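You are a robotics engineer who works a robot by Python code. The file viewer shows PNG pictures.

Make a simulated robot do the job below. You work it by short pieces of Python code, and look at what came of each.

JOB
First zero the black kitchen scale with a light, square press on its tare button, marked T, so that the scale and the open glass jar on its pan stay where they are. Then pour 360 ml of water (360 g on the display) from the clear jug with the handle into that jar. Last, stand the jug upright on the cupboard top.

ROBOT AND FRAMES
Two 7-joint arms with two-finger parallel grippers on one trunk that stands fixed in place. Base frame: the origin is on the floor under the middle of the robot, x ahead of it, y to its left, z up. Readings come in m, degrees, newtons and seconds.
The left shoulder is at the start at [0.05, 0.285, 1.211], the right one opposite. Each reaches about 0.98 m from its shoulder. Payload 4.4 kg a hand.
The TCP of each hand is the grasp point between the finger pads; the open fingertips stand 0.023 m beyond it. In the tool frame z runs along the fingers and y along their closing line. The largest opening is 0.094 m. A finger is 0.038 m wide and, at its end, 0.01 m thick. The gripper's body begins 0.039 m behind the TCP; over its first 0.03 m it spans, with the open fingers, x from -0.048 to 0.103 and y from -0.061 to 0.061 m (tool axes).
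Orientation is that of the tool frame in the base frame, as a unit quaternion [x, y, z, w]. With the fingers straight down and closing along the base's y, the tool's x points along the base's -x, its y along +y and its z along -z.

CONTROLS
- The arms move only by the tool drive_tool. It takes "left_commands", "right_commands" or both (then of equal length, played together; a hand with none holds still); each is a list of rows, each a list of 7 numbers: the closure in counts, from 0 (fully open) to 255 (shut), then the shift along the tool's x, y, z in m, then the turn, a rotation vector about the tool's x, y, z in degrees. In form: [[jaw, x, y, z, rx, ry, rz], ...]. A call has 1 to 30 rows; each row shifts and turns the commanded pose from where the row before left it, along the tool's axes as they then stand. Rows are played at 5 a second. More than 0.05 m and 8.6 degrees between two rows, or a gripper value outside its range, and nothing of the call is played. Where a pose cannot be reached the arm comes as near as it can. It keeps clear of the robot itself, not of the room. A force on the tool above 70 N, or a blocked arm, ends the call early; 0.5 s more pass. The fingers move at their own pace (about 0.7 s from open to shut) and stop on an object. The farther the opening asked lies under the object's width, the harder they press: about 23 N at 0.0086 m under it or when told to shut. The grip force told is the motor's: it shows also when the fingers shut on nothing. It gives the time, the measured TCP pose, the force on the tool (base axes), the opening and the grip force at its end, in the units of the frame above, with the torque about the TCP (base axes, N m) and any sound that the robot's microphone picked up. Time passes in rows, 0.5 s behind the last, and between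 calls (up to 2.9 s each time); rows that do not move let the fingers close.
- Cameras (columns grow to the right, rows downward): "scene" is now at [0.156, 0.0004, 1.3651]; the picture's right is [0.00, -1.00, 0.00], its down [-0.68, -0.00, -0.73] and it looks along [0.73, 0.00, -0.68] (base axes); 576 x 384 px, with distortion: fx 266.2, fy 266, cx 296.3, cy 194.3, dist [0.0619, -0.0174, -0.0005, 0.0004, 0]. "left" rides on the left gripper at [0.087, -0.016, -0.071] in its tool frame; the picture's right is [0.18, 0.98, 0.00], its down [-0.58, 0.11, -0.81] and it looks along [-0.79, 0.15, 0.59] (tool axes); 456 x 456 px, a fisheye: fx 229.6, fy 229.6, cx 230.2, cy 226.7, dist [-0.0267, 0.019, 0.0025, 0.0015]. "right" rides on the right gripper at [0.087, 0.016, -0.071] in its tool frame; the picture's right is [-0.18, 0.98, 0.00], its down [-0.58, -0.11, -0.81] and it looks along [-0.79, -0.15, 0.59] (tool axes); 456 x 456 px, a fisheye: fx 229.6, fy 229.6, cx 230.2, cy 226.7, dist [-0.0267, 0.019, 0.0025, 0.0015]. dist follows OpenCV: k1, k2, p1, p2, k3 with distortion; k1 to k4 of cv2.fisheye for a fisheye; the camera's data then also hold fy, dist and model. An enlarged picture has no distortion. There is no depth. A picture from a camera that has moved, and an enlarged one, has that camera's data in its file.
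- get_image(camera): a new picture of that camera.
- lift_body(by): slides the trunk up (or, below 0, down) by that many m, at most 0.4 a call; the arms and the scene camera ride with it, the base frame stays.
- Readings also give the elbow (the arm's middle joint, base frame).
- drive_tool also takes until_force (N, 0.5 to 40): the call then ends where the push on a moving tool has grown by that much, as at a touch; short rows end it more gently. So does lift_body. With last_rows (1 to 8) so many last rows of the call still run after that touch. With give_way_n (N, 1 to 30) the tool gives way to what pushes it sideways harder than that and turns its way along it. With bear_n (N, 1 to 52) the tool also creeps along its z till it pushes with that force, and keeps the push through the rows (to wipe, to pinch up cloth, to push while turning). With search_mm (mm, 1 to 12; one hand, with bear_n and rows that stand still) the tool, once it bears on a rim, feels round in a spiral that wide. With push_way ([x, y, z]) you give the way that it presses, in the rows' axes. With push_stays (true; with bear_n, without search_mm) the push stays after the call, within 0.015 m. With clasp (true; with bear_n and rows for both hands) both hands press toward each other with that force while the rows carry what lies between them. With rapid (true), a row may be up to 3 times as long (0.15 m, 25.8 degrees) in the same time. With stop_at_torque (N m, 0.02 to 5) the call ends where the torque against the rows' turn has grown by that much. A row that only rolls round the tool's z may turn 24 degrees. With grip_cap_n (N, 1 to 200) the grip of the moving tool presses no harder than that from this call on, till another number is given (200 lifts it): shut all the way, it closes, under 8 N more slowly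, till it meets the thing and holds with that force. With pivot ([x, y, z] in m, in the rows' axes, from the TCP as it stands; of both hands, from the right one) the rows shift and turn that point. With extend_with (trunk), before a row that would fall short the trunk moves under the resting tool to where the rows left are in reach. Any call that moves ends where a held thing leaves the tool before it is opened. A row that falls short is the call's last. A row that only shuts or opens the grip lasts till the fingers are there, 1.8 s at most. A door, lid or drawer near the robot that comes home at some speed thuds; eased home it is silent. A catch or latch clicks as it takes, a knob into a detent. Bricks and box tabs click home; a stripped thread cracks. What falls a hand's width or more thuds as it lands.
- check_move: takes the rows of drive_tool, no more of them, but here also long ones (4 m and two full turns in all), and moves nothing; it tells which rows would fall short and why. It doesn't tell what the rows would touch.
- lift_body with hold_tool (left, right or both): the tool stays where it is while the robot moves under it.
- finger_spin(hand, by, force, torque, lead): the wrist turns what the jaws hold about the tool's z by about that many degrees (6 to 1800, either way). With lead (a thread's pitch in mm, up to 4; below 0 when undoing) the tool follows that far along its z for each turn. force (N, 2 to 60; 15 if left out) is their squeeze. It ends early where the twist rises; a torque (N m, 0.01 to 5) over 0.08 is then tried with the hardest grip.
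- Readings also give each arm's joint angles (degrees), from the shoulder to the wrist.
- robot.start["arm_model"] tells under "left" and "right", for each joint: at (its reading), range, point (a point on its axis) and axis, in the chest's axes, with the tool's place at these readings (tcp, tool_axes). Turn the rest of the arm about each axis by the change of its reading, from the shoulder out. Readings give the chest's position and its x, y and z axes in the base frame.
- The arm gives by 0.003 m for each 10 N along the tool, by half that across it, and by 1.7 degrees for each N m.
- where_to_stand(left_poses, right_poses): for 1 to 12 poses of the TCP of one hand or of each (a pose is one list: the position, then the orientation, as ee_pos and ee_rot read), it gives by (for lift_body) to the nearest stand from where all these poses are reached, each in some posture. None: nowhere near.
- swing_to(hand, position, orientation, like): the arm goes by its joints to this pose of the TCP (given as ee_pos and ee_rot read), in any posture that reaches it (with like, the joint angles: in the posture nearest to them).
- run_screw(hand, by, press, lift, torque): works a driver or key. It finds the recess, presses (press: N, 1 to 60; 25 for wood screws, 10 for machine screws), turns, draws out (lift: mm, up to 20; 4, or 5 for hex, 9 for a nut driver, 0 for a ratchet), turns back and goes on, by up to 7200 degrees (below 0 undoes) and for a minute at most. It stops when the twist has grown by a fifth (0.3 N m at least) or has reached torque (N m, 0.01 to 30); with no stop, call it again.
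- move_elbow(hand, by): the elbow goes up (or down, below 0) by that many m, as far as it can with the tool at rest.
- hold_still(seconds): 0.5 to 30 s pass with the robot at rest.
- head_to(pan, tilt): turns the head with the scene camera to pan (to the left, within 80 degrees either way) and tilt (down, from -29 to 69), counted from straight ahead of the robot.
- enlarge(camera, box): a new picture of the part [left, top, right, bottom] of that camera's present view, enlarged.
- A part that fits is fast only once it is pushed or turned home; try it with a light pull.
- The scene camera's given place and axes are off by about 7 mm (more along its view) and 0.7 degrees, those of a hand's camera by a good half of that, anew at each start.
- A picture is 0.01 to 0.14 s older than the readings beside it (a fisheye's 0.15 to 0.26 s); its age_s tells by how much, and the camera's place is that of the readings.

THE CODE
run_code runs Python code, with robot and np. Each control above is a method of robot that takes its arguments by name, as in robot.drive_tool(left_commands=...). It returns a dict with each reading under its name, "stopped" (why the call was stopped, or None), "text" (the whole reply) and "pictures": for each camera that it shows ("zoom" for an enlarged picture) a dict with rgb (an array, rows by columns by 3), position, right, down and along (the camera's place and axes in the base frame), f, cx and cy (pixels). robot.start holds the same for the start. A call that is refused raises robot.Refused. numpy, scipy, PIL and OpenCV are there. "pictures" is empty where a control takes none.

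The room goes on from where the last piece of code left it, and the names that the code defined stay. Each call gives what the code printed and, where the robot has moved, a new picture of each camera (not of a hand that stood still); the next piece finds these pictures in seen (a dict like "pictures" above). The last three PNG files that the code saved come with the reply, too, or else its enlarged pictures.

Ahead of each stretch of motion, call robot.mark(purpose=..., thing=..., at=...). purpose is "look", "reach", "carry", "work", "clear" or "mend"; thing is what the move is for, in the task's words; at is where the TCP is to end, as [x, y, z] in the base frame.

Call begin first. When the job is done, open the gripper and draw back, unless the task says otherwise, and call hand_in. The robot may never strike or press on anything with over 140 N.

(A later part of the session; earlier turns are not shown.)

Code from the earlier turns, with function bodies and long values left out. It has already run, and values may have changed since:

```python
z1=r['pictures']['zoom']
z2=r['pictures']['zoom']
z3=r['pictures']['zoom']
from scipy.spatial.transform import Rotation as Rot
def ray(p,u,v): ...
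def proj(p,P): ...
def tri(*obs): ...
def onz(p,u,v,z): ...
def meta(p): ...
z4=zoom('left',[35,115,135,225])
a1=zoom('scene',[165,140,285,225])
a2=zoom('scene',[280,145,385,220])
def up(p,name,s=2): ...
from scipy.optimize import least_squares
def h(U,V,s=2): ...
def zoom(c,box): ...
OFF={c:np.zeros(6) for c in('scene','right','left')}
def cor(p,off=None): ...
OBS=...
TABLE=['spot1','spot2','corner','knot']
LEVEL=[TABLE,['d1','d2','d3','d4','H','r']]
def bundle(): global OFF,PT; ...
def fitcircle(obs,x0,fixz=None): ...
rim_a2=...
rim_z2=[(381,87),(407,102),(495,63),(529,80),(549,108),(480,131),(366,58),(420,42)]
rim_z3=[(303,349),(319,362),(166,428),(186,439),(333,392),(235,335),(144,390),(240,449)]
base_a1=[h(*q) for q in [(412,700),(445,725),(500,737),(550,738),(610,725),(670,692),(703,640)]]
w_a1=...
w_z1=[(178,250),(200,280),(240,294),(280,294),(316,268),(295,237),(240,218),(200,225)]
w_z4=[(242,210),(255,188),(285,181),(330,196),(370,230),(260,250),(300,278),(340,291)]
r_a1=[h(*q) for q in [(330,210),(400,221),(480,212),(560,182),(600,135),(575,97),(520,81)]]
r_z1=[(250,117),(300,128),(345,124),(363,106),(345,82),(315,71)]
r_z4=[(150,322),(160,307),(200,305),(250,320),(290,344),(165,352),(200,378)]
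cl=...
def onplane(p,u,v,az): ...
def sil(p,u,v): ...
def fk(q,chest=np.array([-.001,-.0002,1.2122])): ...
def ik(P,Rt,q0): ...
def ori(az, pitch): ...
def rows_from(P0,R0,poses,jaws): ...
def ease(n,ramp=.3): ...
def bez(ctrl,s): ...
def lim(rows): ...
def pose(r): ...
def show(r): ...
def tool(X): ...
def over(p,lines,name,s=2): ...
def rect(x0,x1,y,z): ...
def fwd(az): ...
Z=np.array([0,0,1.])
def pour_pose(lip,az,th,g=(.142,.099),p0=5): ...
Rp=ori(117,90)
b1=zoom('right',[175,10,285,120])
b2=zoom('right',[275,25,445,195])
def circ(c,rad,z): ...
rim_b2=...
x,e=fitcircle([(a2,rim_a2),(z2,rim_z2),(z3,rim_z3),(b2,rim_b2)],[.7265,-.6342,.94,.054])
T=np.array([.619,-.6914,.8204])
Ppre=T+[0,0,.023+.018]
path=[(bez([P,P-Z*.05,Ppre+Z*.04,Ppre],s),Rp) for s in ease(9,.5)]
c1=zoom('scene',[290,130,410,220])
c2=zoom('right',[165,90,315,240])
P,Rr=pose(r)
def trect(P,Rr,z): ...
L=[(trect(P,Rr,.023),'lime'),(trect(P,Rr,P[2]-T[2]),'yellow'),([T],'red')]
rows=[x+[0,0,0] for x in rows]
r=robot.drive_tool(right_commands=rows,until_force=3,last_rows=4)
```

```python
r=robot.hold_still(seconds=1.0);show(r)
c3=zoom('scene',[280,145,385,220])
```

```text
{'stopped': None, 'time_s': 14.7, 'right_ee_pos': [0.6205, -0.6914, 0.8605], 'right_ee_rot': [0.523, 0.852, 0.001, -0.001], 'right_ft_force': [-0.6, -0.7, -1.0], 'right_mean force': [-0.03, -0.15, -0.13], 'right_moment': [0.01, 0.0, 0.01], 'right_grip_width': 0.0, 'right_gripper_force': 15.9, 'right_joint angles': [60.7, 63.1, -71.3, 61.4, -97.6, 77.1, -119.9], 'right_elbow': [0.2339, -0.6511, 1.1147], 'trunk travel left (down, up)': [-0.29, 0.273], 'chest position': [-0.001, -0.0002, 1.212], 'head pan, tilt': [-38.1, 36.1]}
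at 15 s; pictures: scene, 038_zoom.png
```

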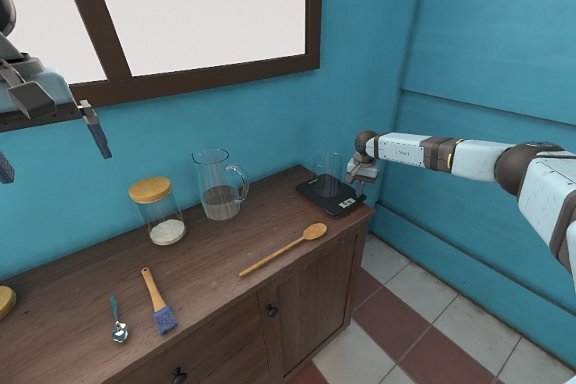

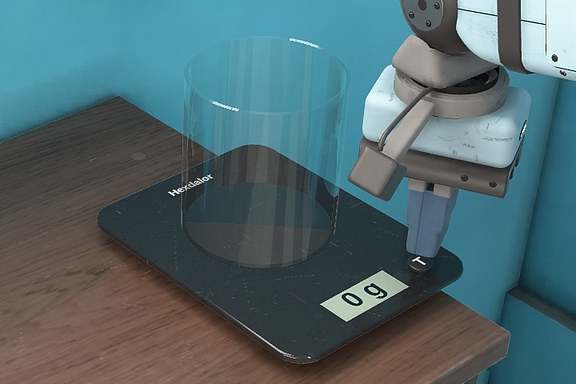

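```python
OBS['d3'].append((c2,*h(375,310)));OBS['d2'].append((c2,*h(588,368)))
Pc,Rcc=np.array([0.619,-0.6927,0.8598]),Rot.from_quat([0.523,0.852,0.001,-0.001])
KNOWN=[(c2,h(373,514),Pc+Rcc.apply([.019,0,.0225]),3.),(c1,h(654,557),Pc+Rcc.apply([.019,0,.0225]),1.5)]
def bundle():
    global OFF,PT
    names=list(OBS);cams=['scene','right','left']
    X0=np.concatenate([OFF[c] for c in cams]+[tri(*[(cor(p),u,v) for p,u,v in OBS[n]])[0] for n in names])
    def unpack(X): return {c:X[6*i:6*i+6] for i,c in enumerate(cams)},{n:X[18+3*i:21+3*i] for i,n in enumerate(names)}
    def res(X,show=False):
        off,P=unpack(X);r=[]
        for c in cams:
            k=1 if c=='scene' else .55
            r+=list(off[c][:3]/(np.array([.004,.004,.007])*k))+list(off[c][3:]/np.radians(.5*k))
        for n in names:
            e=[proj(cor(p,off),P[n])[0]-[u,v] for p,u,v in OBS[n]]
            sg=[np.hypot(.6,.0005*p['f']/abs((P[n]-p['position'])@p['along'])) for p,u,v in OBS[n]]
            if show: print(n,P[n],np.round(np.ravel(e),1))
            r+=list(np.ravel(np.array(e)/np.array(sg)[:,None]))
        for p,uv,Xk,sg in KNOWN:
            e=proj(cor(p,off),Xk)[0]-uv;r+=list(e/sg)
            if show: print('known',e)
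        for L in LEVEL:
            zs=np.array([P[n][2] for n in L]);r+=list((zs-zs.mean())/.0007)
        return np.array(r)
    s=least_squares(res,X0,x_scale=.01)
    OFF,PT=unpack(s.x);res(s.x,True)
    for c in cams: print(c,OFF[c][:3],np.degrees(OFF[c][3:]))
bundle()
ZT=np.mean([PT[n][2] for n in TABLE])
JAR,e=fitcircle([(a2,rim_a2),(z2,rim_z2),(z3,rim_z3),(b2,rim_b2)],[.7265,-.6342,.94,.054]);print('jar',JAR)
xb,e=fitcircle([(a1,base_a1)],[.869,-.29,.8,.055],fixz=ZT);xw,e=fitcircle([(a1,w_a1),(z1,w_z1),(z4,w_z4)],[.869,-.29,.867,.055]);xr,e=fitcircle([(a1,r_a1),(z1,r_z1),(z4,r_z4)],[.869,-.29,1.01,.048])
print(ZT,xb,xw,xr)
JC=np.r_[(xb[:2]+xw[:2]+xr[:2])/3,ZT]
for az in(-146,-148,-150):
    print(az)
    for k,(p,pts) in cl.items():
        Pp=np.array([onplane(p,*h(*q),np.radians(az)) for q in pts]);print(k,np.interp([.08,.1,.12,.14,.16],Pp[::-1,1],Pp[::-1,0]))
```

```text
T [ 0.6199 -0.6907  0.8203] [ 0.   0.4 -0.6  1.1  0.1  0.2  0.1 -0.8]
d1 [ 0.6314 -0.6059  0.8184] [-0.8  0.2 -0.2 -0.3  0.6 -0.2  0.2  0.3]
d2 [ 0.6315 -0.6661  0.8178] [-0.5 -0.   1.1  0.1  0.1 -0.   0.8 -0.2 -3.7  2.7]
d3 [ 0.6074 -0.6657  0.8177] [ 0.6  0.3  0.2  0.4  0.   0.2  1.8 -0.9 -2.   1.5]
d4 [ 0.6079 -0.6056  0.8179] [ 1.4  0.2  0.5 -0.9 -0.3  0.2  2.5  0. ]
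hole [ 0.7618 -0.026   0.8092] [-0.3  0.2 -0.3  0.1  0.1  0.1  0.1 -0.1]
spot1 [ 0.6156 -0.1469  0.8021] [-0.6  0.   0.4 -0.7 -0.9  0.4 -0.1  0.1]
spot2 [ 0.6443 -0.2654  0.8014] [ 0.3 -1.   1.  -0.7  0.3 -0.1  0.3 -0. ]
spend [ 0.5902 -0.2056  0.8084] [-0.6 -0.6 -0.8  0.4 -0.2 -1.1 -0.2  0.1]
corner [ 0.5459 -0.6982  0.8011] [-0.2  0.5  0.4 -0.7 -0.1 -0.8]
H [ 0.7962 -0.6154  0.818 ] [-0.5 -0.1 -0.4  0.   0.6 -0.2  0.2 -0.2]
r [ 0.7949 -0.6564  0.8182] [-0.   0.2 -0.3  0.6 -0.6  0.  -0.7 -0.4]
knot [ 0.8109 -0.4101  0.8019] [ 0.1  0.3  0.4  0.1 -0.1  0.3]
tsp [0.7352 0.0537 0.8027] [ 0.   0.5 -0.5  0.5  0.3  0.2  0.1  0.2]
known [-0.594  -0.8241]
known [-3.1671 -1.357 ]
scene [-0.0076 -0.0024  0.0078] [ 0.5504 -0.415   0.7089]
right [ 0.0001 -0.0006 -0.0088] [-0.26   -0.268   0.2703]
left [ 0.0002 -0.001   0.0011] [-0.0253  0.0565  0.2461]
jar [ 0.7242 -0.6359  0.942   0.0539]
0.801626841583975 [ 0.8673 -0.2924  0.8094  0.0561] [ 0.8669 -0.293   0.87    0.055 ] [ 0.866  -0.2925  1.0109  0.0492]
-146
a1 [0.0865 0.0946 0.101  0.1024 0.0964]
z1 [0.0852 0.0947 0.1015 0.103  0.0991]
z4 [0.0866 0.0946 0.1006 0.1045 0.1002]
-148
a1 [0.0872 0.0959 0.1024 0.1045 0.0996]
z1 [0.0856 0.0956 0.1025 0.105  0.102 ]
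z4 [0.0851 0.0938 0.1003 0.1041 0.1012]
-150
a1 [0.088  0.0973 0.1039 0.1068 0.1031]
z1 [0.0862 0.0966 0.1036 0.1071 0.1053]
z4 [0.0838 0.0932 0.1001 0.104  0.1023]
at 15 s; pictures: none, as the robot has not moved
```

```python
from scipy.spatial.transform import Slerp
AZ=33.;PIT=5.
Rg=ori(AZ,PIT);Pg=JC-fwd(AZ)*.0815+Z*.105;Ppg=Pg-Rg.apply([0,0,.08])
P,Rr=pose(r);qn=np.array(r['right_joint angles'])
def sm(x): x=np.clip(x,0,1);return x*x*(3-2*x)
def boxpts(x0,x1,y,z0,z1): return np.array([[a,b,c] for a in np.linspace(x0,x1,5) for b in np.linspace(-y,y,5) for c in np.linspace(z0,z1,5)])
HP=np.concatenate([boxpts(-.019,.019,.02,-.039,.023),boxpts(-.04,.03,.05,-.11,-.039),boxpts(.07,.105,.017,-.09,-.055)+[0,.016,0],boxpts(-.04,.04,.04,-.21,-.12)])
def cyl(X,c,rad,z0,z1):
    d=np.hypot(X[:,0]-c[0],X[:,1]-c[1])-rad;dz=np.maximum(X[:,2]-z1,z0-X[:,2]);return np.where((d>0)&(dz>0),np.hypot(d,dz),np.maximum(d,dz)).min()
sl=Slerp([0,1],Rot.concatenate([Rr,Rg]))
n=22;ss=ease(n,.25)
ctrl=[P,P+[-.05,-.02,.11],[.60,-.50,.98],Ppg-Rg.apply([0,0,.07]),Ppg]
rs=np.r_[np.zeros(3),ease(n-3,.2)]
path=[(bez(ctrl,s),sl(min(1,a))) for s,a in zip(ss,rs)]
jaws=[255]*10+[90]*(n-10)
rows=rows_from(P,Rr,path,jaws);print(lim(rows),robot.check_move(right_commands=rows)['text'])
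q=qn
for p,rr in path:
    q,e=ik(p,rr,q);X=rr.apply(HP)+p;print(p,'jar %.3f low %.3f'%(cyl(X,JAR,.056,.8,.943),X[:,2].min()),q.round(),round(e,1),fk(q)[2][3].round(2))
for paz in(0,-20):
    seq=path[2::3]+[path[-1],(Pg,Rg),(Pg+[-.02,-.01,.06],Rg)]+[pour_pose([.715,-.633,z],paz,th) for z,th in((1.13,30),(1.04,55),(.99,70),(.97,80),(.965,92))]
    print(robot.check_move(right_commands=rows_from(P,Rr,seq,255))['text'])
```

```text
(22, np.float64(0.0264), np.float64(6.97)) every row is in reach
[ 0.619  -0.6919  0.8639] jar 0.014 low 0.841 [  61.   63.  -71.   62.  -97.   77. -120.] 0.0 [ 0.23 -0.65  1.12]
[ 0.6148 -0.6926  0.8735] jar 0.018 low 0.850 [  61.   64.  -71.   63.  -97.   78. -119.] 0.0 [ 0.23 -0.66  1.12]
[ 0.6092 -0.6909  0.8874] jar 0.022 low 0.864 [  62.   66.  -71.   66.  -97.   79. -118.] 0.0 [ 0.22 -0.66  1.13]
[ 0.6037 -0.6846  0.903 ] jar 0.024 low 0.879 [  62.   68.  -70.   68.  -96.   80. -117.] 0.0 [ 0.21 -0.67  1.13]
[ 0.5997 -0.6724  0.9178] jar 0.029 low 0.893 [  62.   69.  -69.   71.  -93.   80. -114.] 0.0 [ 0.2  -0.67  1.14]
[ 0.598  -0.6552  0.9302] jar 0.036 low 0.903 [  61.   70.  -68.   74.  -89.   80. -110.] 0.0 [ 0.19 -0.67  1.14]
[ 0.5985 -0.6347  0.9394] jar 0.040 low 0.910 [  60.   71.  -66.   76.  -84.   78. -105.] 0.0 [ 0.19 -0.68  1.14]
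[ 0.6013 -0.6117  0.9459] jar 0.041 low 0.915 [  59.   72.  -65.   78.  -79.   75. -100.] 0.0 [ 0.18 -0.68  1.14]
[ 0.6059 -0.5872  0.9498] jar 0.041 low 0.917 [ 58.  72. -64.  80. -75.  71. -96.] 0.0 [ 0.18 -0.68  1.14]
[ 0.6124 -0.5621  0.9514] jar 0.040 low 0.918 [ 57.  72. -63.  82. -72.  67. -92.] 0.0 [ 0.18 -0.68  1.14]
[ 0.6204 -0.5369  0.9509] jar 0.038 low 0.917 [ 55.  71. -62.  84. -68.  61. -88.] 0.0 [ 0.18 -0.68  1.13]
[ 0.6298 -0.5125  0.9488] jar 0.038 low 0.914 [ 53.  70. -62.  85. -65.  56. -85.] 0.0 [ 0.18 -0.67  1.12]
[ 0.6405 -0.4892  0.9452] jar 0.043 low 0.911 [ 51.  69. -61.  86. -63.  50. -82.] 0.0 [ 0.19 -0.67  1.11]
[ 0.6521 -0.4675  0.9407] jar 0.050 low 0.907 [ 49.  67. -60.  87. -60.  44. -80.] 0.0 [ 0.19 -0.67  1.1 ]
[ 0.6646 -0.4477  0.9354] jar 0.055 low 0.903 [ 47.  65. -59.  87. -57.  38. -79.] 0.0 [ 0.2  -0.66  1.09]
[ 0.6776 -0.4299  0.9299] jar 0.060 low 0.899 [ 45.  63. -57.  86. -55.  32. -78.] 0.0 [ 0.2  -0.65  1.07]
[ 0.6911 -0.4144  0.9245] jar 0.068 low 0.893 [ 42.  60. -55.  86. -52.  27. -79.] 0.0 [ 0.21 -0.64  1.05]
[ 0.7041 -0.4016  0.9199] jar 0.078 low 0.886 [ 40.  57. -51.  85. -49.  23. -80.] 0.0 [ 0.21 -0.63  1.03]
[ 0.7155 -0.3919  0.9166] jar 0.089 low 0.881 [ 36.  53. -47.  84. -46.  19. -81.] 0.0 [ 0.22 -0.61  1.01]
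[ 0.7242 -0.3854  0.9147] jar 0.098 low 0.878 [ 33.  50. -43.  83. -44.  16. -83.] 0.0 [ 0.21 -0.6   0.99]
[ 0.7297 -0.3816  0.9138] jar 0.105 low 0.877 [ 31.  48. -39.  83. -43.  15. -84.] 0.0 [ 0.21 -0.59  0.97]
[ 0.7315 -0.3804  0.9136] jar 0.107 low 0.877 [ 31.  47. -38.  82. -42.  14. -85.] 0.0 [ 0.21 -0.58  0.96]
every row is in reach
every row is in reach
at 15 s; pictures: scene
```

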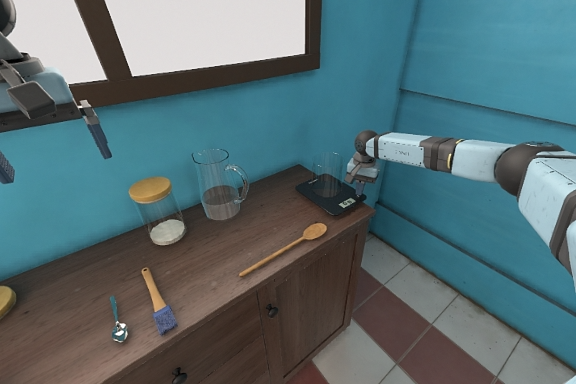

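```python
robot.mark(purpose='reach',thing='clear jug with the handle',at=Pg.tolist())
r=robot.drive_tool(right_commands=rows);show(r)
d1=zoom('scene',[170,135,320,245])
P,Rr=pose(r)
HL=np.array([[.05,.183],[.08,.182],[.095,.17],[.101,.16],[.104,.14],[.1015,.12],[.095,.1],[.086,.08],[.075,.064],[.06,.061]])
def jugl(JC,az): return [([JC-fwd(az)*a+Z*b],'red') for a,b in HL]+[([p],'yellow') for p in circ(JC,.0561,JC[2])[::3]]+[([p],'lime') for p in circ(JC,.055,JC[2]+.068)[::3]]
d2=robot.get_image(camera='right')['pictures']['right'];d2['cam']='right'
d3=zoom('right',[130,0,350,220])
over(d1,jugl(JC,AZ),'d1.png');over(d3,jugl(JC,AZ),'d3.png')
```

```text
{'stopped': None, 'time_s': 19.5, 'right_ee_pos': [0.7308, -0.379, 0.9106], 'right_ee_rot': [0.707, 0.214, 0.647, -0.19], 'right_ft_force': [0.2, 0.0, -0.2], 'right_moment': [0.01, 0.01, -0.01], 'right_grip_width': 0.0607, 'right_gripper_force': 0.1, 'right_joint angles': [31.0, 47.2, -38.9, 82.8, -42.1, 13.9, -85.0], 'right_elbow': [0.2157, -0.5842, 0.966], "right joints allow a turn about the tool's z of": [340.0, -110.0], 'trunk travel left (down, up)': [-0.29, 0.273], 'chest position': [-0.0004, -0.0003, 1.2107], 'head pan, tilt': [-38.1, 36.1]}
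at 19 s; pictures: scene, right, d1.png, d3.png
```

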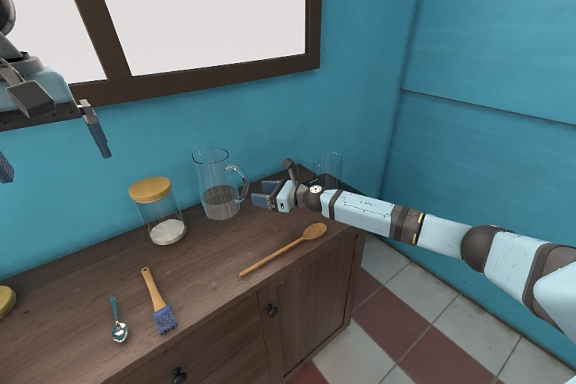

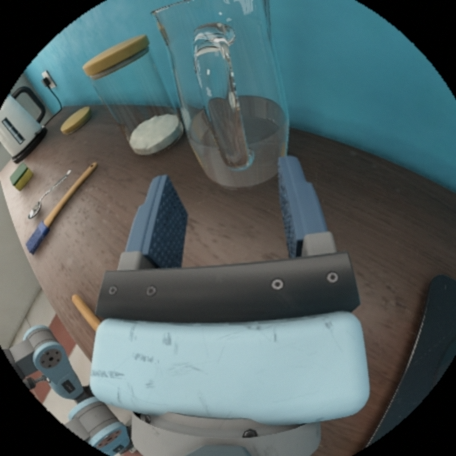

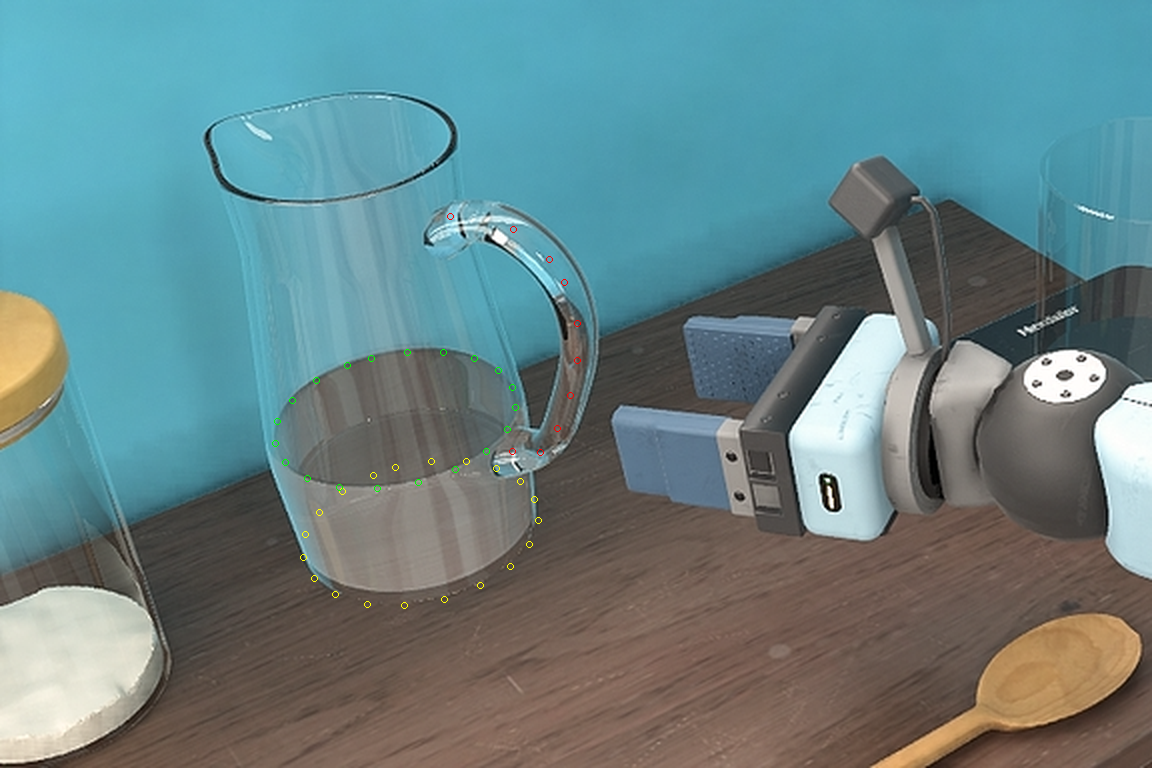

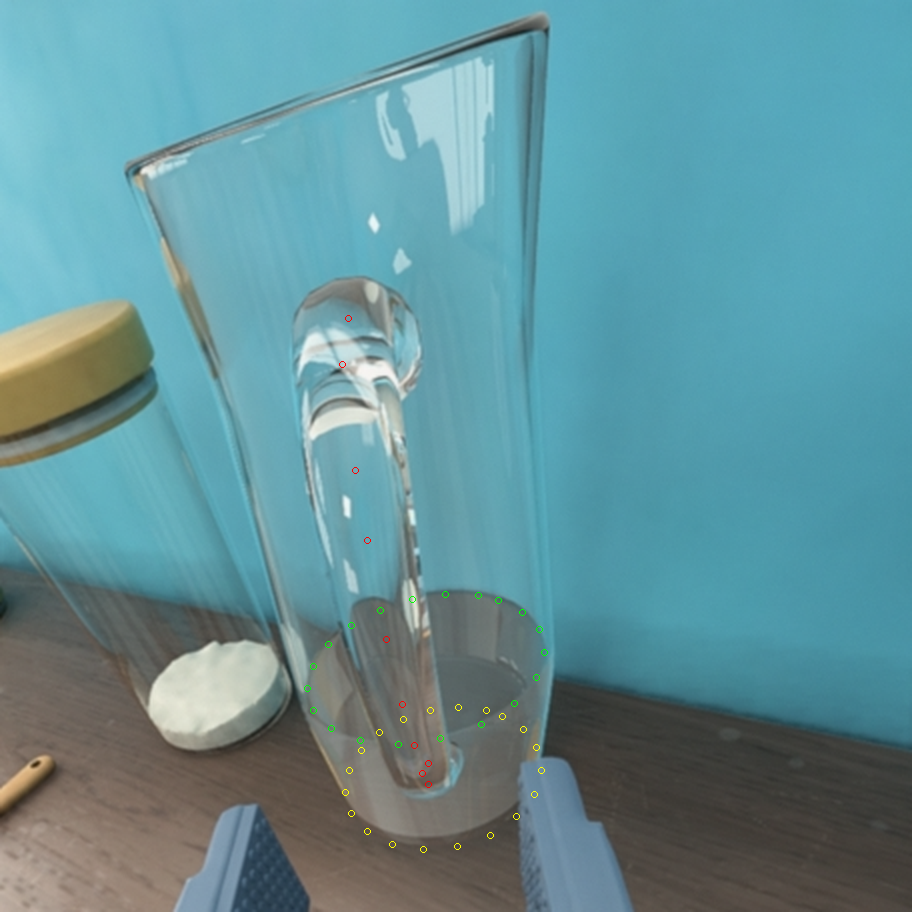

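```python
P,Rr=pose(r);print(np.degrees((Rg.inv()*Rr).as_rotvec()))
path=[(P+(Pg-P)*s,Slerp([0,1],Rot.concatenate([Rr,Rg]))(min(s,1))) for s in ease(8,.5)]
rows=rows_from(P,Rr,path,[90,90,100,110,120,130,140,140]);print(lim(rows))
r=robot.drive_tool(right_commands=rows);show(r);P,Rr=pose(r);print(Rg.inv().apply(P-Pg),np.degrees((Rg.inv()*Rr).as_rotvec()))
d1=zoom('scene',[170,135,320,245]);over(d1,jugl(JC,AZ),'d1.png')
d3=zoom('right',[110,50,350,290]);over(d3,jugl(JC,AZ),'d3.png')
```

```text
[ 0.206  -0.2148 -0.4932]
(8, np.float64(0.0152), np.float64(0.11))
{'stopped': None, 'time_s': 21.5, 'right_ee_pos': [0.7975, -0.3375, 0.9104], 'right_ee_rot': [0.706, 0.208, 0.648, -0.193], 'right_ft_force': [-0.9, 0.3, 0.9], 'right_moment': [0.01, 0.02, -0.02], 'right_grip_width': 0.0424, 'right_gripper_force': 0.1, 'right_joint angles': [40.0, 38.0, -43.1, 70.9, -44.6, 15.2, -84.6], 'right_elbow': [0.2779, -0.5336, 0.958], "right joints allow a turn about the tool's z of": [340.0, -100.0], 'trunk travel left (down, up)': [-0.29, 0.273], 'chest position': [-0.0003, -0.0003, 1.2107], 'head pan, tilt': [-38.1, 36.1]}
[ 0.0037 -0.0001 -0.0013] [0.0017 0.1444 0.1696]
at 21 s; pictures: scene, right, d1.png, d3.png
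```

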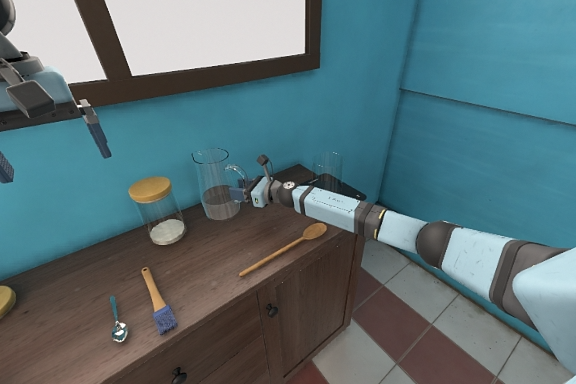

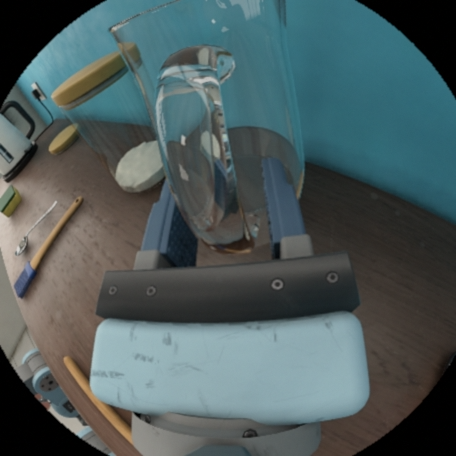

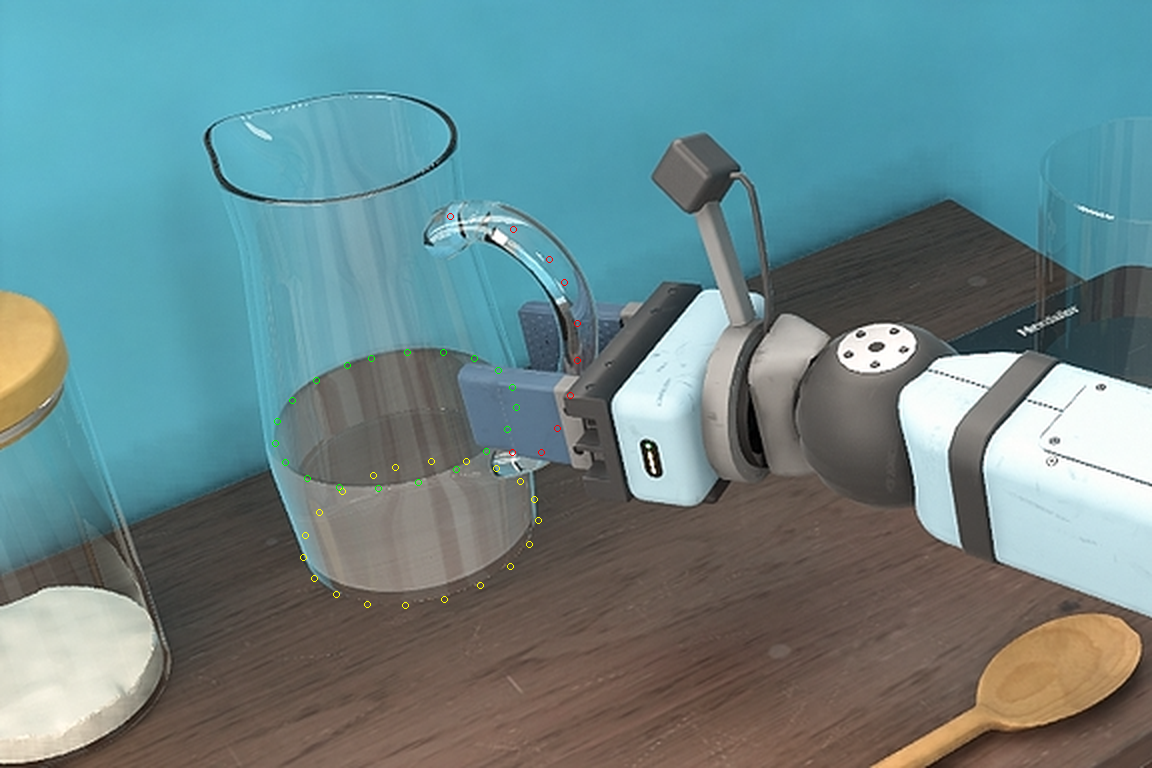

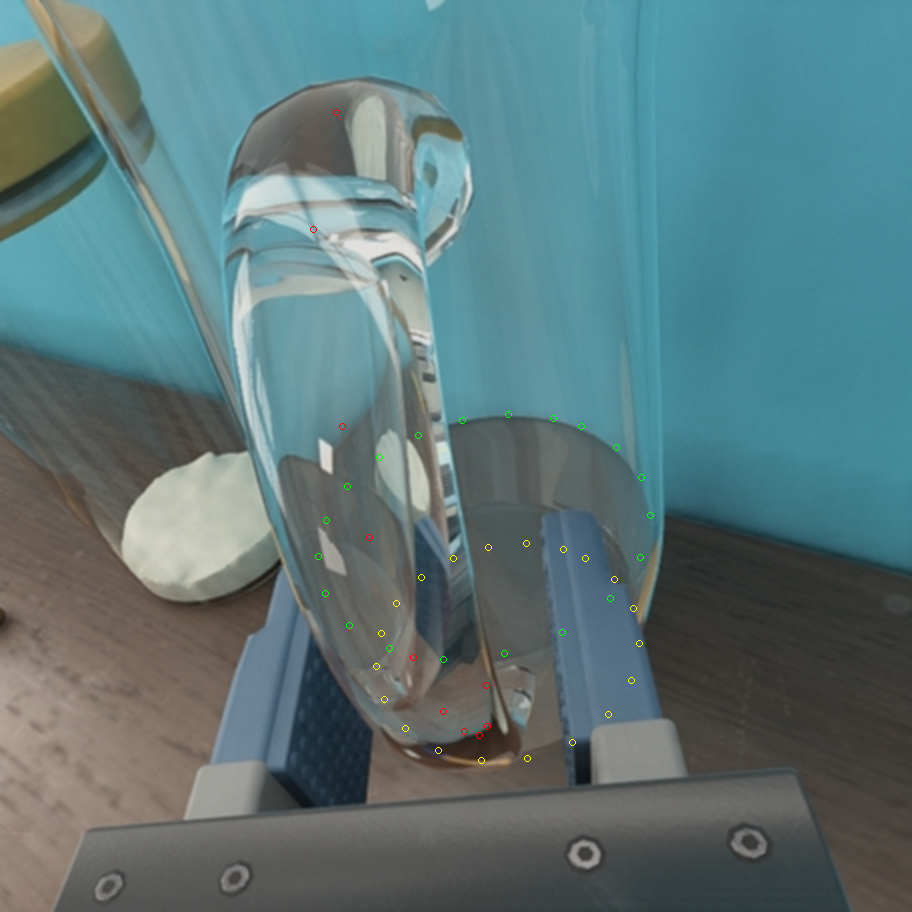

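```python
r=robot.drive_tool(right_commands=[[175,-.001,0,.001,0,0,0],[255,0,0,0,0,0,0],[255,0,0,0,0,0,0]]);show(r)
Pgr,Rgr=pose(r)
e1=zoom('scene',[170,135,320,245]);over(e1,jugl(JC,AZ),'d1.png')
e3=zoom('right',[90,0,350,270]);up(e3,'e3.png')
```

```text
{'stopped': None, 'time_s': 22.4, 'right_ee_pos': [0.7986, -0.3363, 0.9082], 'right_ee_rot': [0.706, 0.209, 0.649, -0.192], 'right_ft_force': [0.9, 0.2, 3.1], 'right_mean force': [0.73, 0.03, 3.57], 'right_moment': [-0.08, 0.0, -0.01], 'right_grip_width': 0.0209, 'right_gripper_force': 23.1, 'right_joint angles': [39.9, 37.8, -43.0, 70.7, -44.7, 15.3, -84.9], 'right_elbow': [0.2815, -0.5309, 0.9613], "right joints allow a turn about the tool's z of": [340.0, -100.0], 'trunk travel left (down, up)': [-0.29, 0.273], 'chest position': [-0.0007, -0.0001, 1.2108], 'head pan, tilt': [-38.1, 36.1]}
at 22 s; pictures: scene, right, d1.png, e3.png
```

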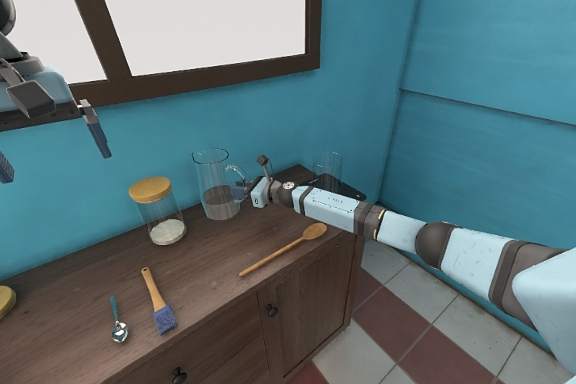

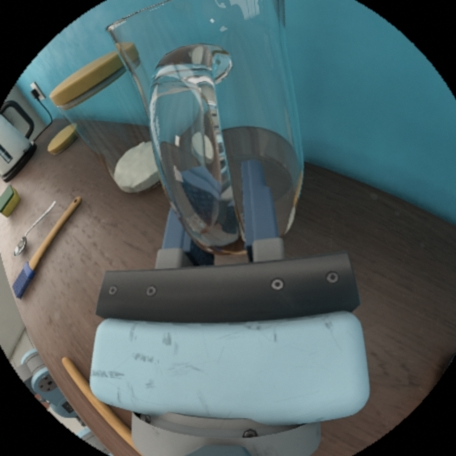

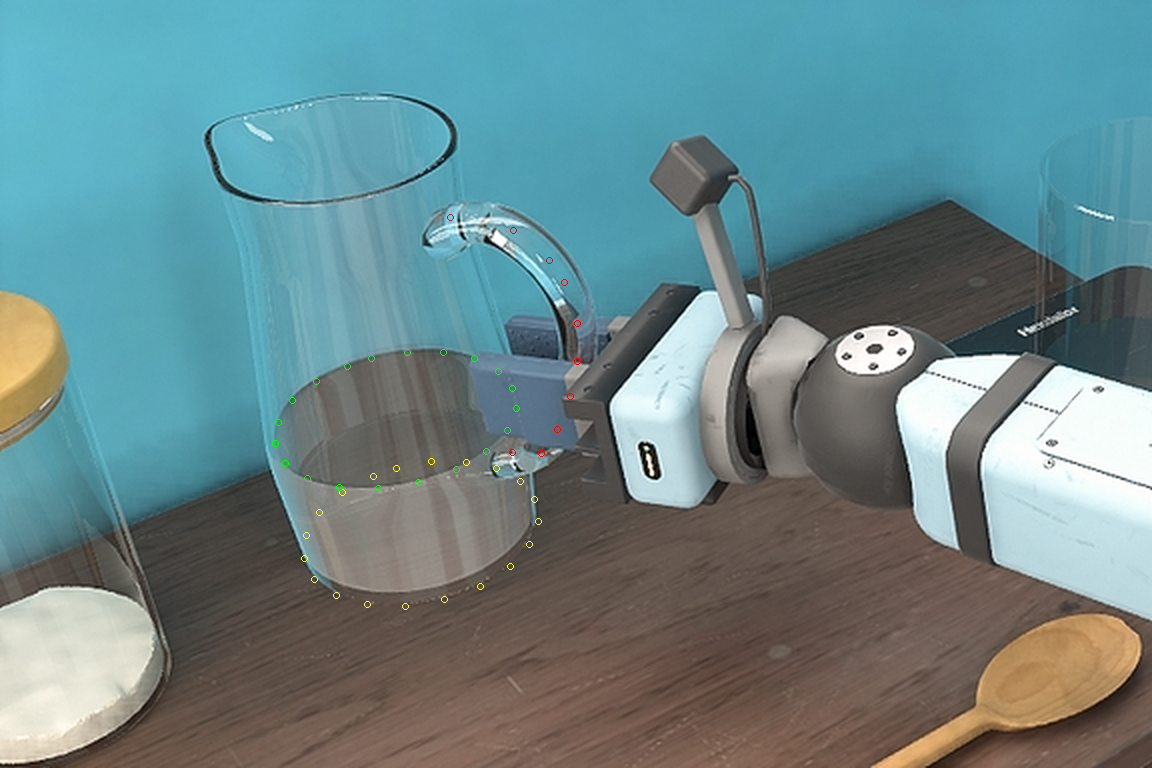

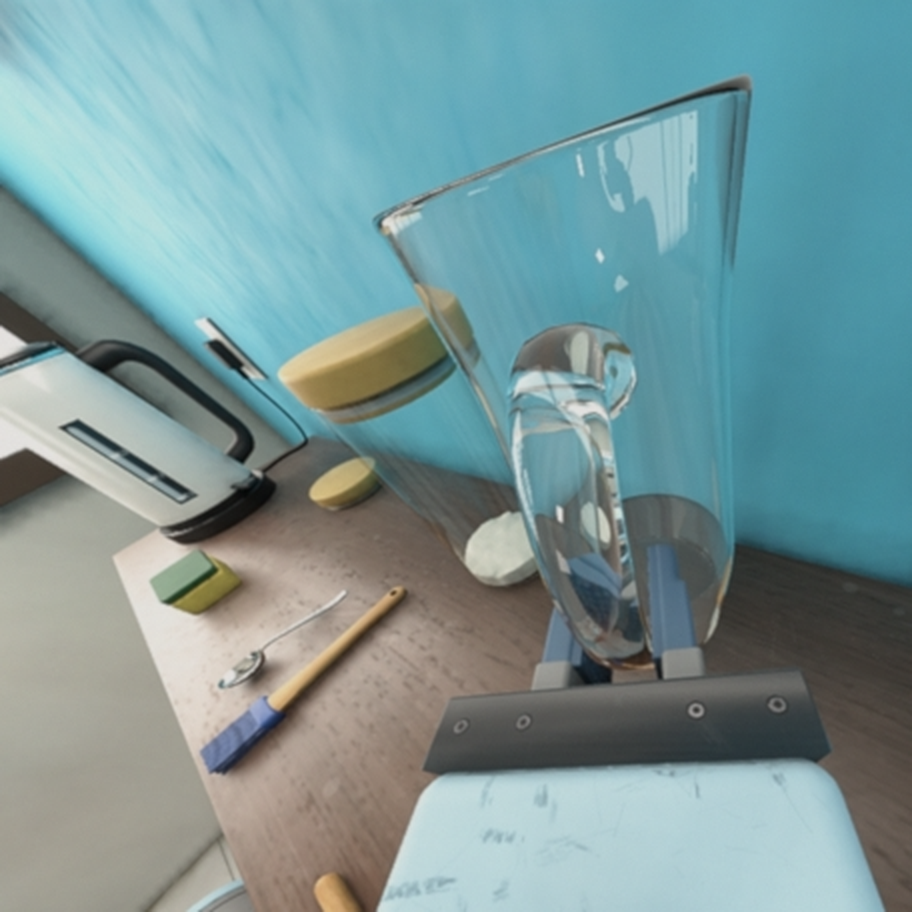

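```python
CP,CR=Pgr.copy(),Rgr   # commanded pose, tracked from here on
def go(path,jaw=255,extra=0,**kw):
    global CP,CR,r
    rows=rows_from(CP,CR,path,jaw)
    rows+=[[rows[-1][0],0,0,0,0,0,0]]*extra
    r=robot.drive_tool(right_commands=rows,**kw)
    if r['stopped']: print('STOPPED',r['stopped']);CP,CR=pose(r)
    else: CP,CR=np.array(path[-1][0]),path[-1][1]
    return r
robot.mark(purpose='carry',thing='clear jug with the handle',at=[.59,-.58,1.07])
go([(Pgr+Z*.04*s-fwd(AZ)*.008*s**3,Rgr) for s in ease(7,.5)],extra=2);show(r)
f1=zoom('scene',[170,125,320,235]);P,Rr=pose(r)
def held(L,P,Rr): return [([Rr.apply(Rgr.inv().apply(np.array(p[0])-Pgr))+P],c) for p,c in L]
over(f1,held(jugl(JC,AZ)+[([p],'red') for p in circ(JC,.049,JC[2]+.2093)[::3]],P,Rr),'d1.png')
f3=zoom('right',[90,0,350,270]);up(f3,'e3.png')
```

```text
{'stopped': None, 'time_s': 24.4, 'right_ee_pos': [0.7943, -0.3396, 0.9472], 'right_ee_rot': [0.709, 0.209, 0.645, -0.193], 'right_ft_force': [1.0, 0.3, -8.5], 'right_mean force': [1.08, 1.24, -9.84], 'right_moment': [-0.05, 0.18, 0.04], 'right_grip_width': 0.0211, 'right_gripper_force': 22.3, 'right_joint angles': [44.5, 43.2, -49.6, 75.9, -45.1, 11.5, -77.2], 'right_elbow': [0.2815, -0.5598, 0.9935], "right joints allow a turn about the tool's z of": [340.0, -110.0], 'trunk travel left (down, up)': [-0.29, 0.273], 'chest position': [0.0014, -0.0012, 1.2103], 'head pan, tilt': [-38.1, 36.1]}
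at 24 s; pictures: scene, right, d1.png, e3.png
```

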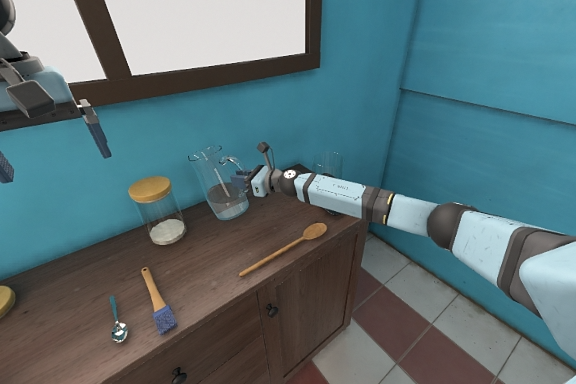

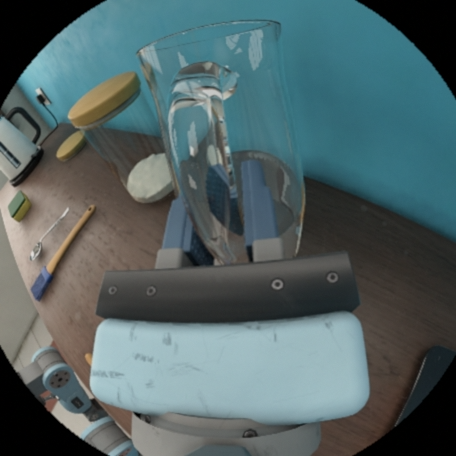

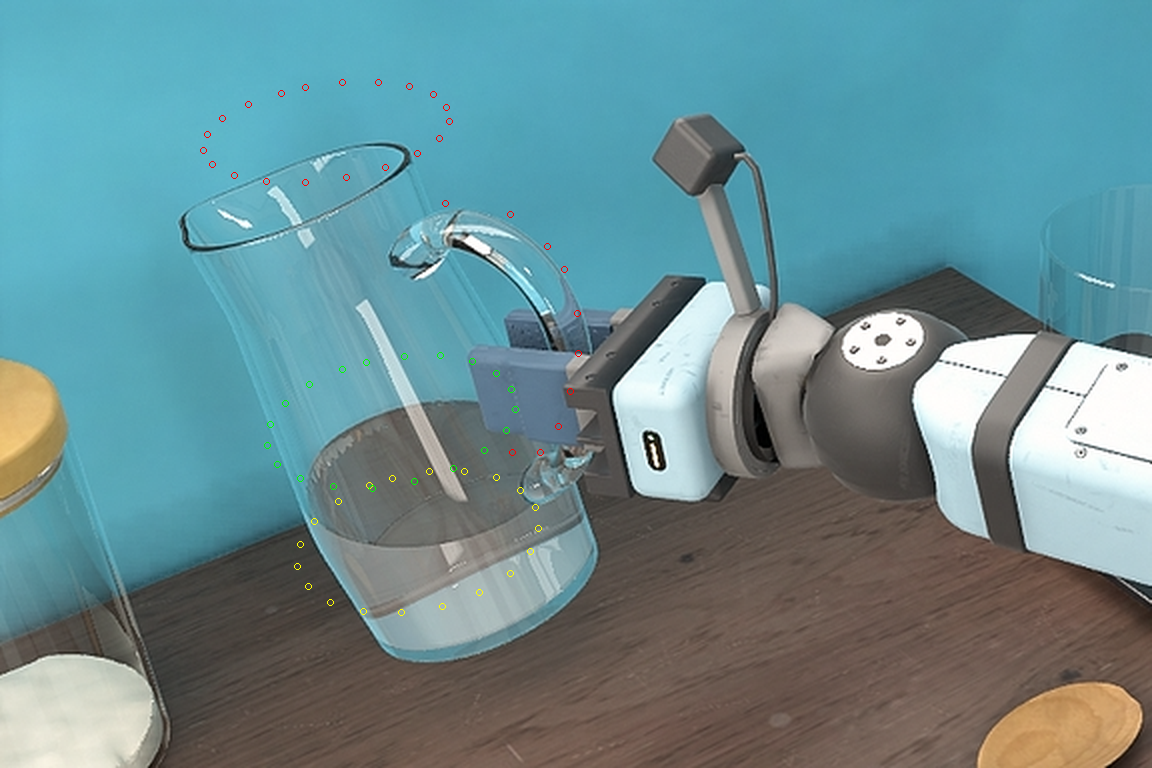

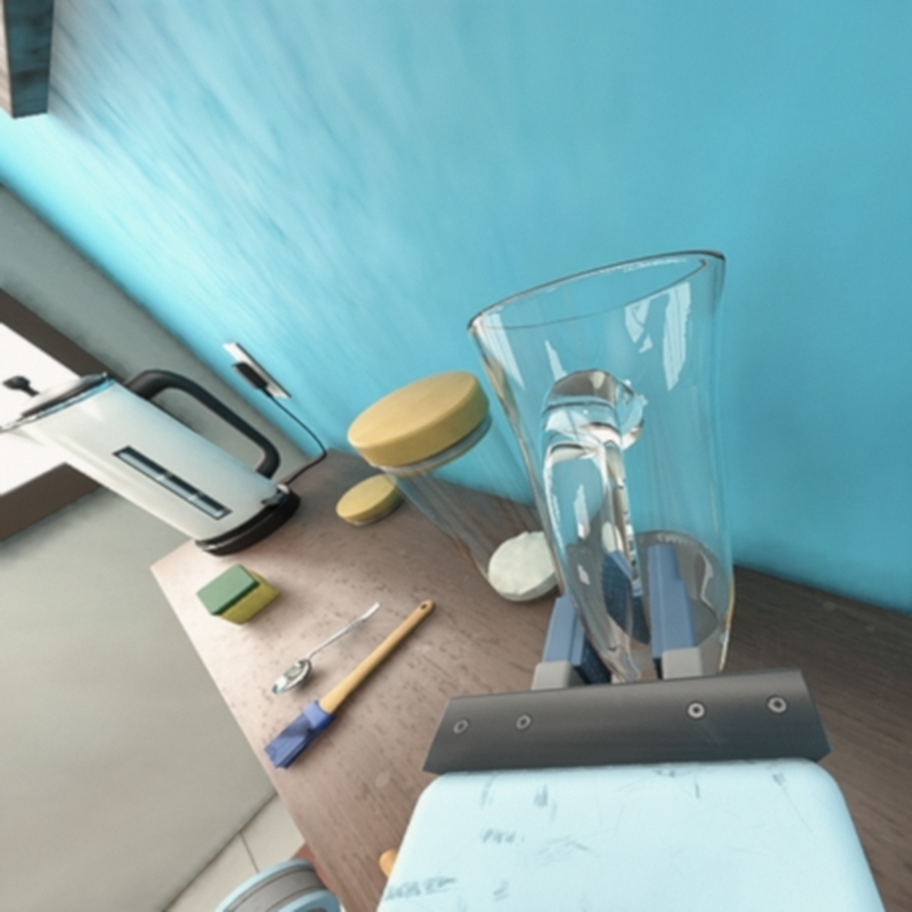

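```python
PROF=np.array([[0,.0555],[.01,.0572],[.025,.0588],[.05,.060],[.07,.0593],[.087,.058],[.11,.0545],[.14,.0508],[.166,.0485],[.18,.0482],[.2,.0492],[.2093,.050]])
def rimpts(n=400):
    t=np.linspace(-np.pi,np.pi,n);rad=.049+.013*np.exp(-(t/np.radians(22))**2)
    return np.stack([rad*np.cos(t),rad*np.sin(t),.2093+0*t],1)
# jug frame: x toward the spout, z up, origin at the base centre
Rj0=Rot.from_euler('z',AZ,degrees=True)
def curve_res(p,C,pts):
    q=proj(cor(p),C);out=[]
    for pt in pts:
        i=int(np.clip(np.argmin(((q-pt)**2).sum(1)),1,len(q)-2));tg=q[i+1]-q[i-1];nn=np.array([tg[1],-tg[0]])/np.linalg.norm(tg)
        out.append((np.array(pt)-q[i])@nn)
    return out
t_=np.linspace(-np.pi,np.pi,400);BASE=np.stack([.056*np.cos(t_),.056*np.sin(t_),0*t_],1)
def fitjug(rimobs,baseobs,Pj,Rj,w=None):
    def un(x): return Pj+x[:3],Rj*Rot.from_rotvec(x[3:])
    def res(x):
        p0,r0=un(x);o=[]
        for p,pts in rimobs:o+=curve_res(p,r0.apply(rimpts())+p0,pts)
        for p,pts in baseobs:o+=curve_res(p,r0.apply(BASE)+p0,pts)
        return np.r_[o,x[5]/np.radians(1.),x[3]/np.radians(1.)]
    s=least_squares(res,np.zeros(6)+1e-4,x_scale=.01,jac='3-point');print(np.round(s.fun,1));return un(s.x)
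rf1=[h(*q) for q in [(181,228),(195,250),(240,246),(300,229),(360,202),(408,165),(395,144),(340,151),(270,174),(210,200)]]
bf1=[h(*q) for q in [(390,655),(430,661),(480,654),(530,632),(575,598),(597,562)]]
rf3=[h(*q) for q in [(470,324),(500,302),(560,279),(630,260),(690,252),(723,257),(680,280),(600,307),(520,325)]]
Pj,Rj=fitjug([(f1,rf1),(f3,rf3)],[(f1,bf1)],JC-fwd(AZ)*.04+Z*.02,Rj0*Rot.from_euler('y',18,degrees=True))
print(Pj,Rj.as_euler('ZYX',degrees=True),'lowest',(Rj.apply(BASE)+Pj)[:,2].min(),ZT)
P,Rr=pose(r)
print('TCP in jug',Rj.inv().apply(P-Pj),'tip low',Rj.inv().apply(P+Rr.apply([-.019,.01,.023])-Pj),'palm low',Rj.inv().apply(P+Rr.apply([-.024,0,-.039])-Pj))
print('front edge lever',(Rj.apply([.056,0,0])+Pj-P)@fwd(AZ),'com lever',(Rj.apply([0,0,.065])+Pj-P)@fwd(AZ))
def jugdraw(Pj,Rj): return [([p],'red') for p in Rj.apply(rimpts(25))+Pj]+[([p],'yellow') for p in Rj.apply(BASE[::20])+Pj]+[([Rj.apply([-a,0,b])+Pj],'lime') for a,b in HL]
over(f1,jugdraw(Pj,Rj),'d1.png')
f4=zoom('left',[10,90,140,235]);over(f4,jugdraw(Pj,Rj),'f4.png')
```

```text
[-0.8 -3.  -1.1 -0.7 -0.5 -0.3  1.5  2.1  1.9  2.6 -1.6  1.2  1.4  1.
 -0.5  2.8 -0.2 -2.6 -2.6  0.5  1.4  0.3  0.5  0.6  0.8  0.7 -0.5]
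[ 0.8328 -0.3133  0.818 ] [33.7204 14.7168 -0.2946] lowest 0.8037532770847086 0.801626841583975
TCP in jug [-0.078  -0.0011  0.1131] tip low [-0.0523 -0.0112  0.098 ] palm low [-0.1125 -0.0004  0.0831]
front edge lever 0.1008140999788899 com lever 0.06316256070404747
at 24 s; pictures: d1.png, f4.png
```

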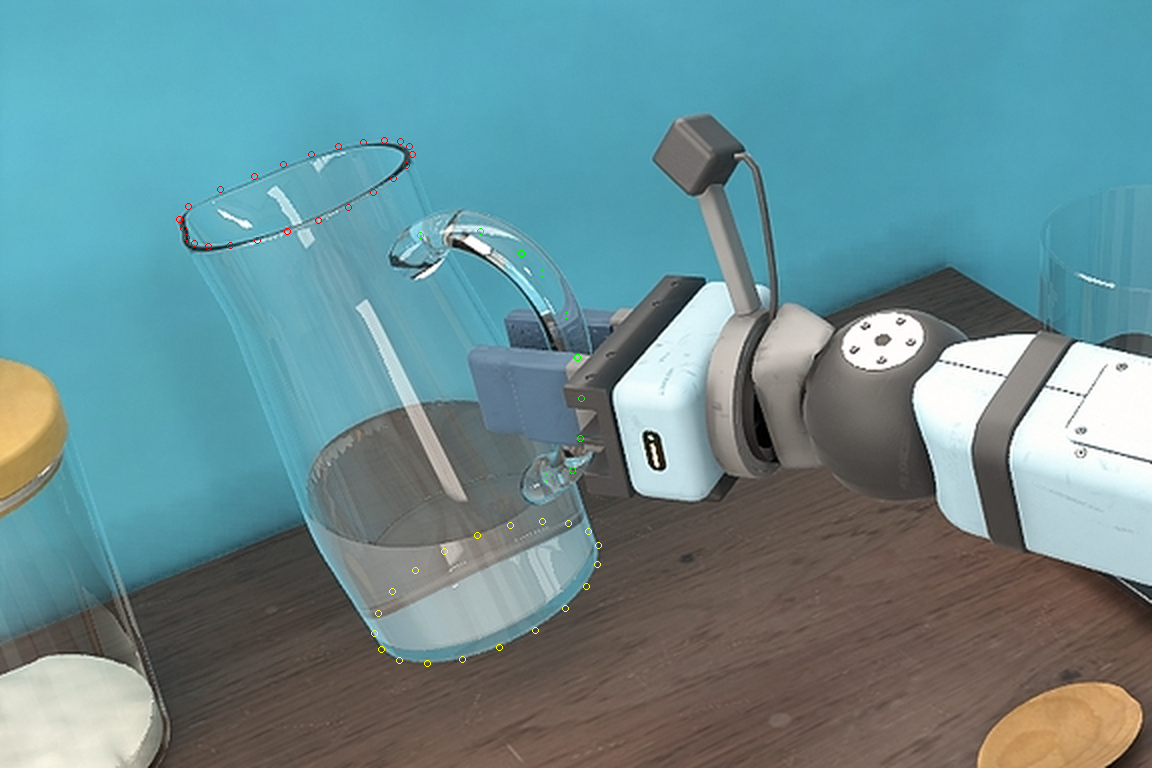

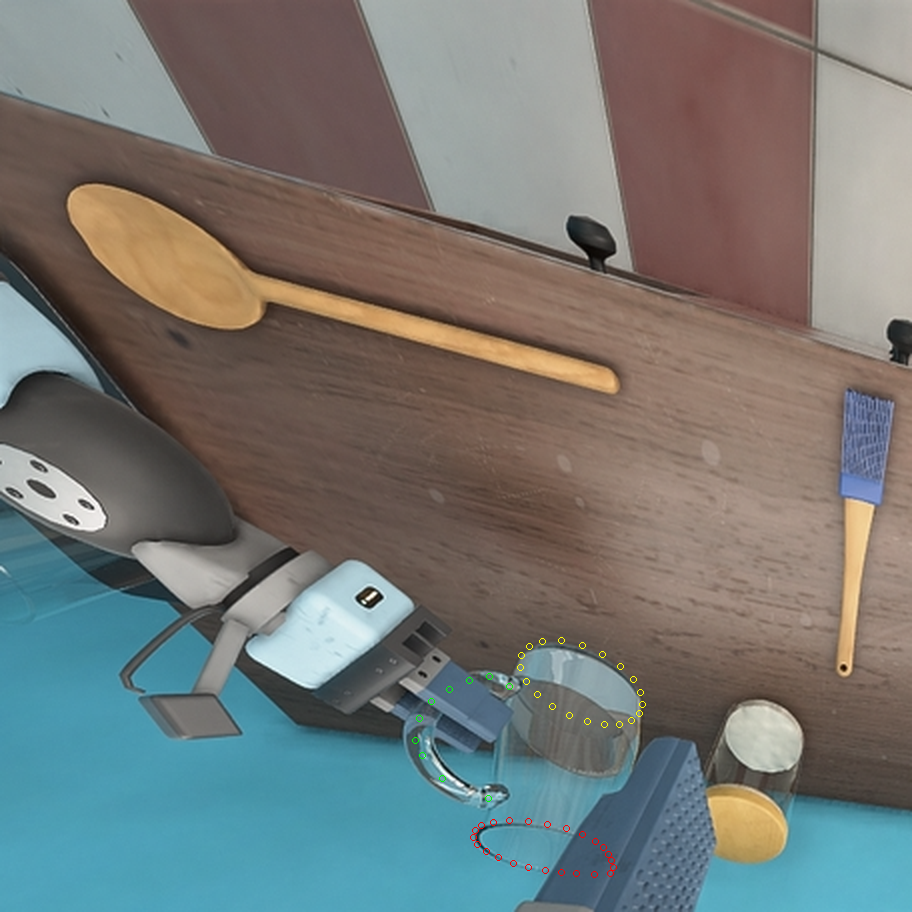

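```python
r=robot.hold_still(seconds=1.5);show(r)
f5=zoom('scene',[170,125,320,235]);over(f5,jugdraw(Pj,Rj),'d1.png')
f6=zoom('left',[40,125,115,200]);up(f6,'f6.png')
print([sil(d3,*h(*q)) for q in [(126,175),(165,265),(200,345),(222,400),(245,490),(275,590),(298,680),(549,35),(541,160),(535,290),(535,380),(545,500),(553,640)]])
```

```text
{'stopped': None, 'time_s': 25.9, 'right_ee_pos': [0.7939, -0.3396, 0.9471], 'right_ee_rot': [0.709, 0.209, 0.646, -0.192], 'right_ft_force': [1.2, -0.6, -8.0], 'right_mean force': [1.1, 0.59, -8.51], 'right_moment': [-0.09, 0.09, 0.01], 'right_grip_width': 0.0207, 'right_gripper_force': 22.7, 'right_joint angles': [44.3, 43.1, -49.4, 75.9, -45.1, 11.5, -77.4], 'right_elbow': [0.2805, -0.5593, 0.9936], 'trunk travel left (down, up)': [-0.29, 0.273], 'chest position': [0.0012, -0.0013, 1.2103], 'head pan, tilt': [-38.1, 36.1]}
[(0.176, 0.0483), (0.163, 0.0498), (0.148, 0.0514), (0.137, 0.053), (0.117, 0.0592), (0.088, 0.067), (0.057, 0.0774), (0.174, 0.0306), (0.158, 0.0281), (0.134, 0.025), (0.113, 0.0232), (0.073, 0.023), (-0.003, 0.0211)]
at 26 s; pictures: scene, d1.png, f6.png
```

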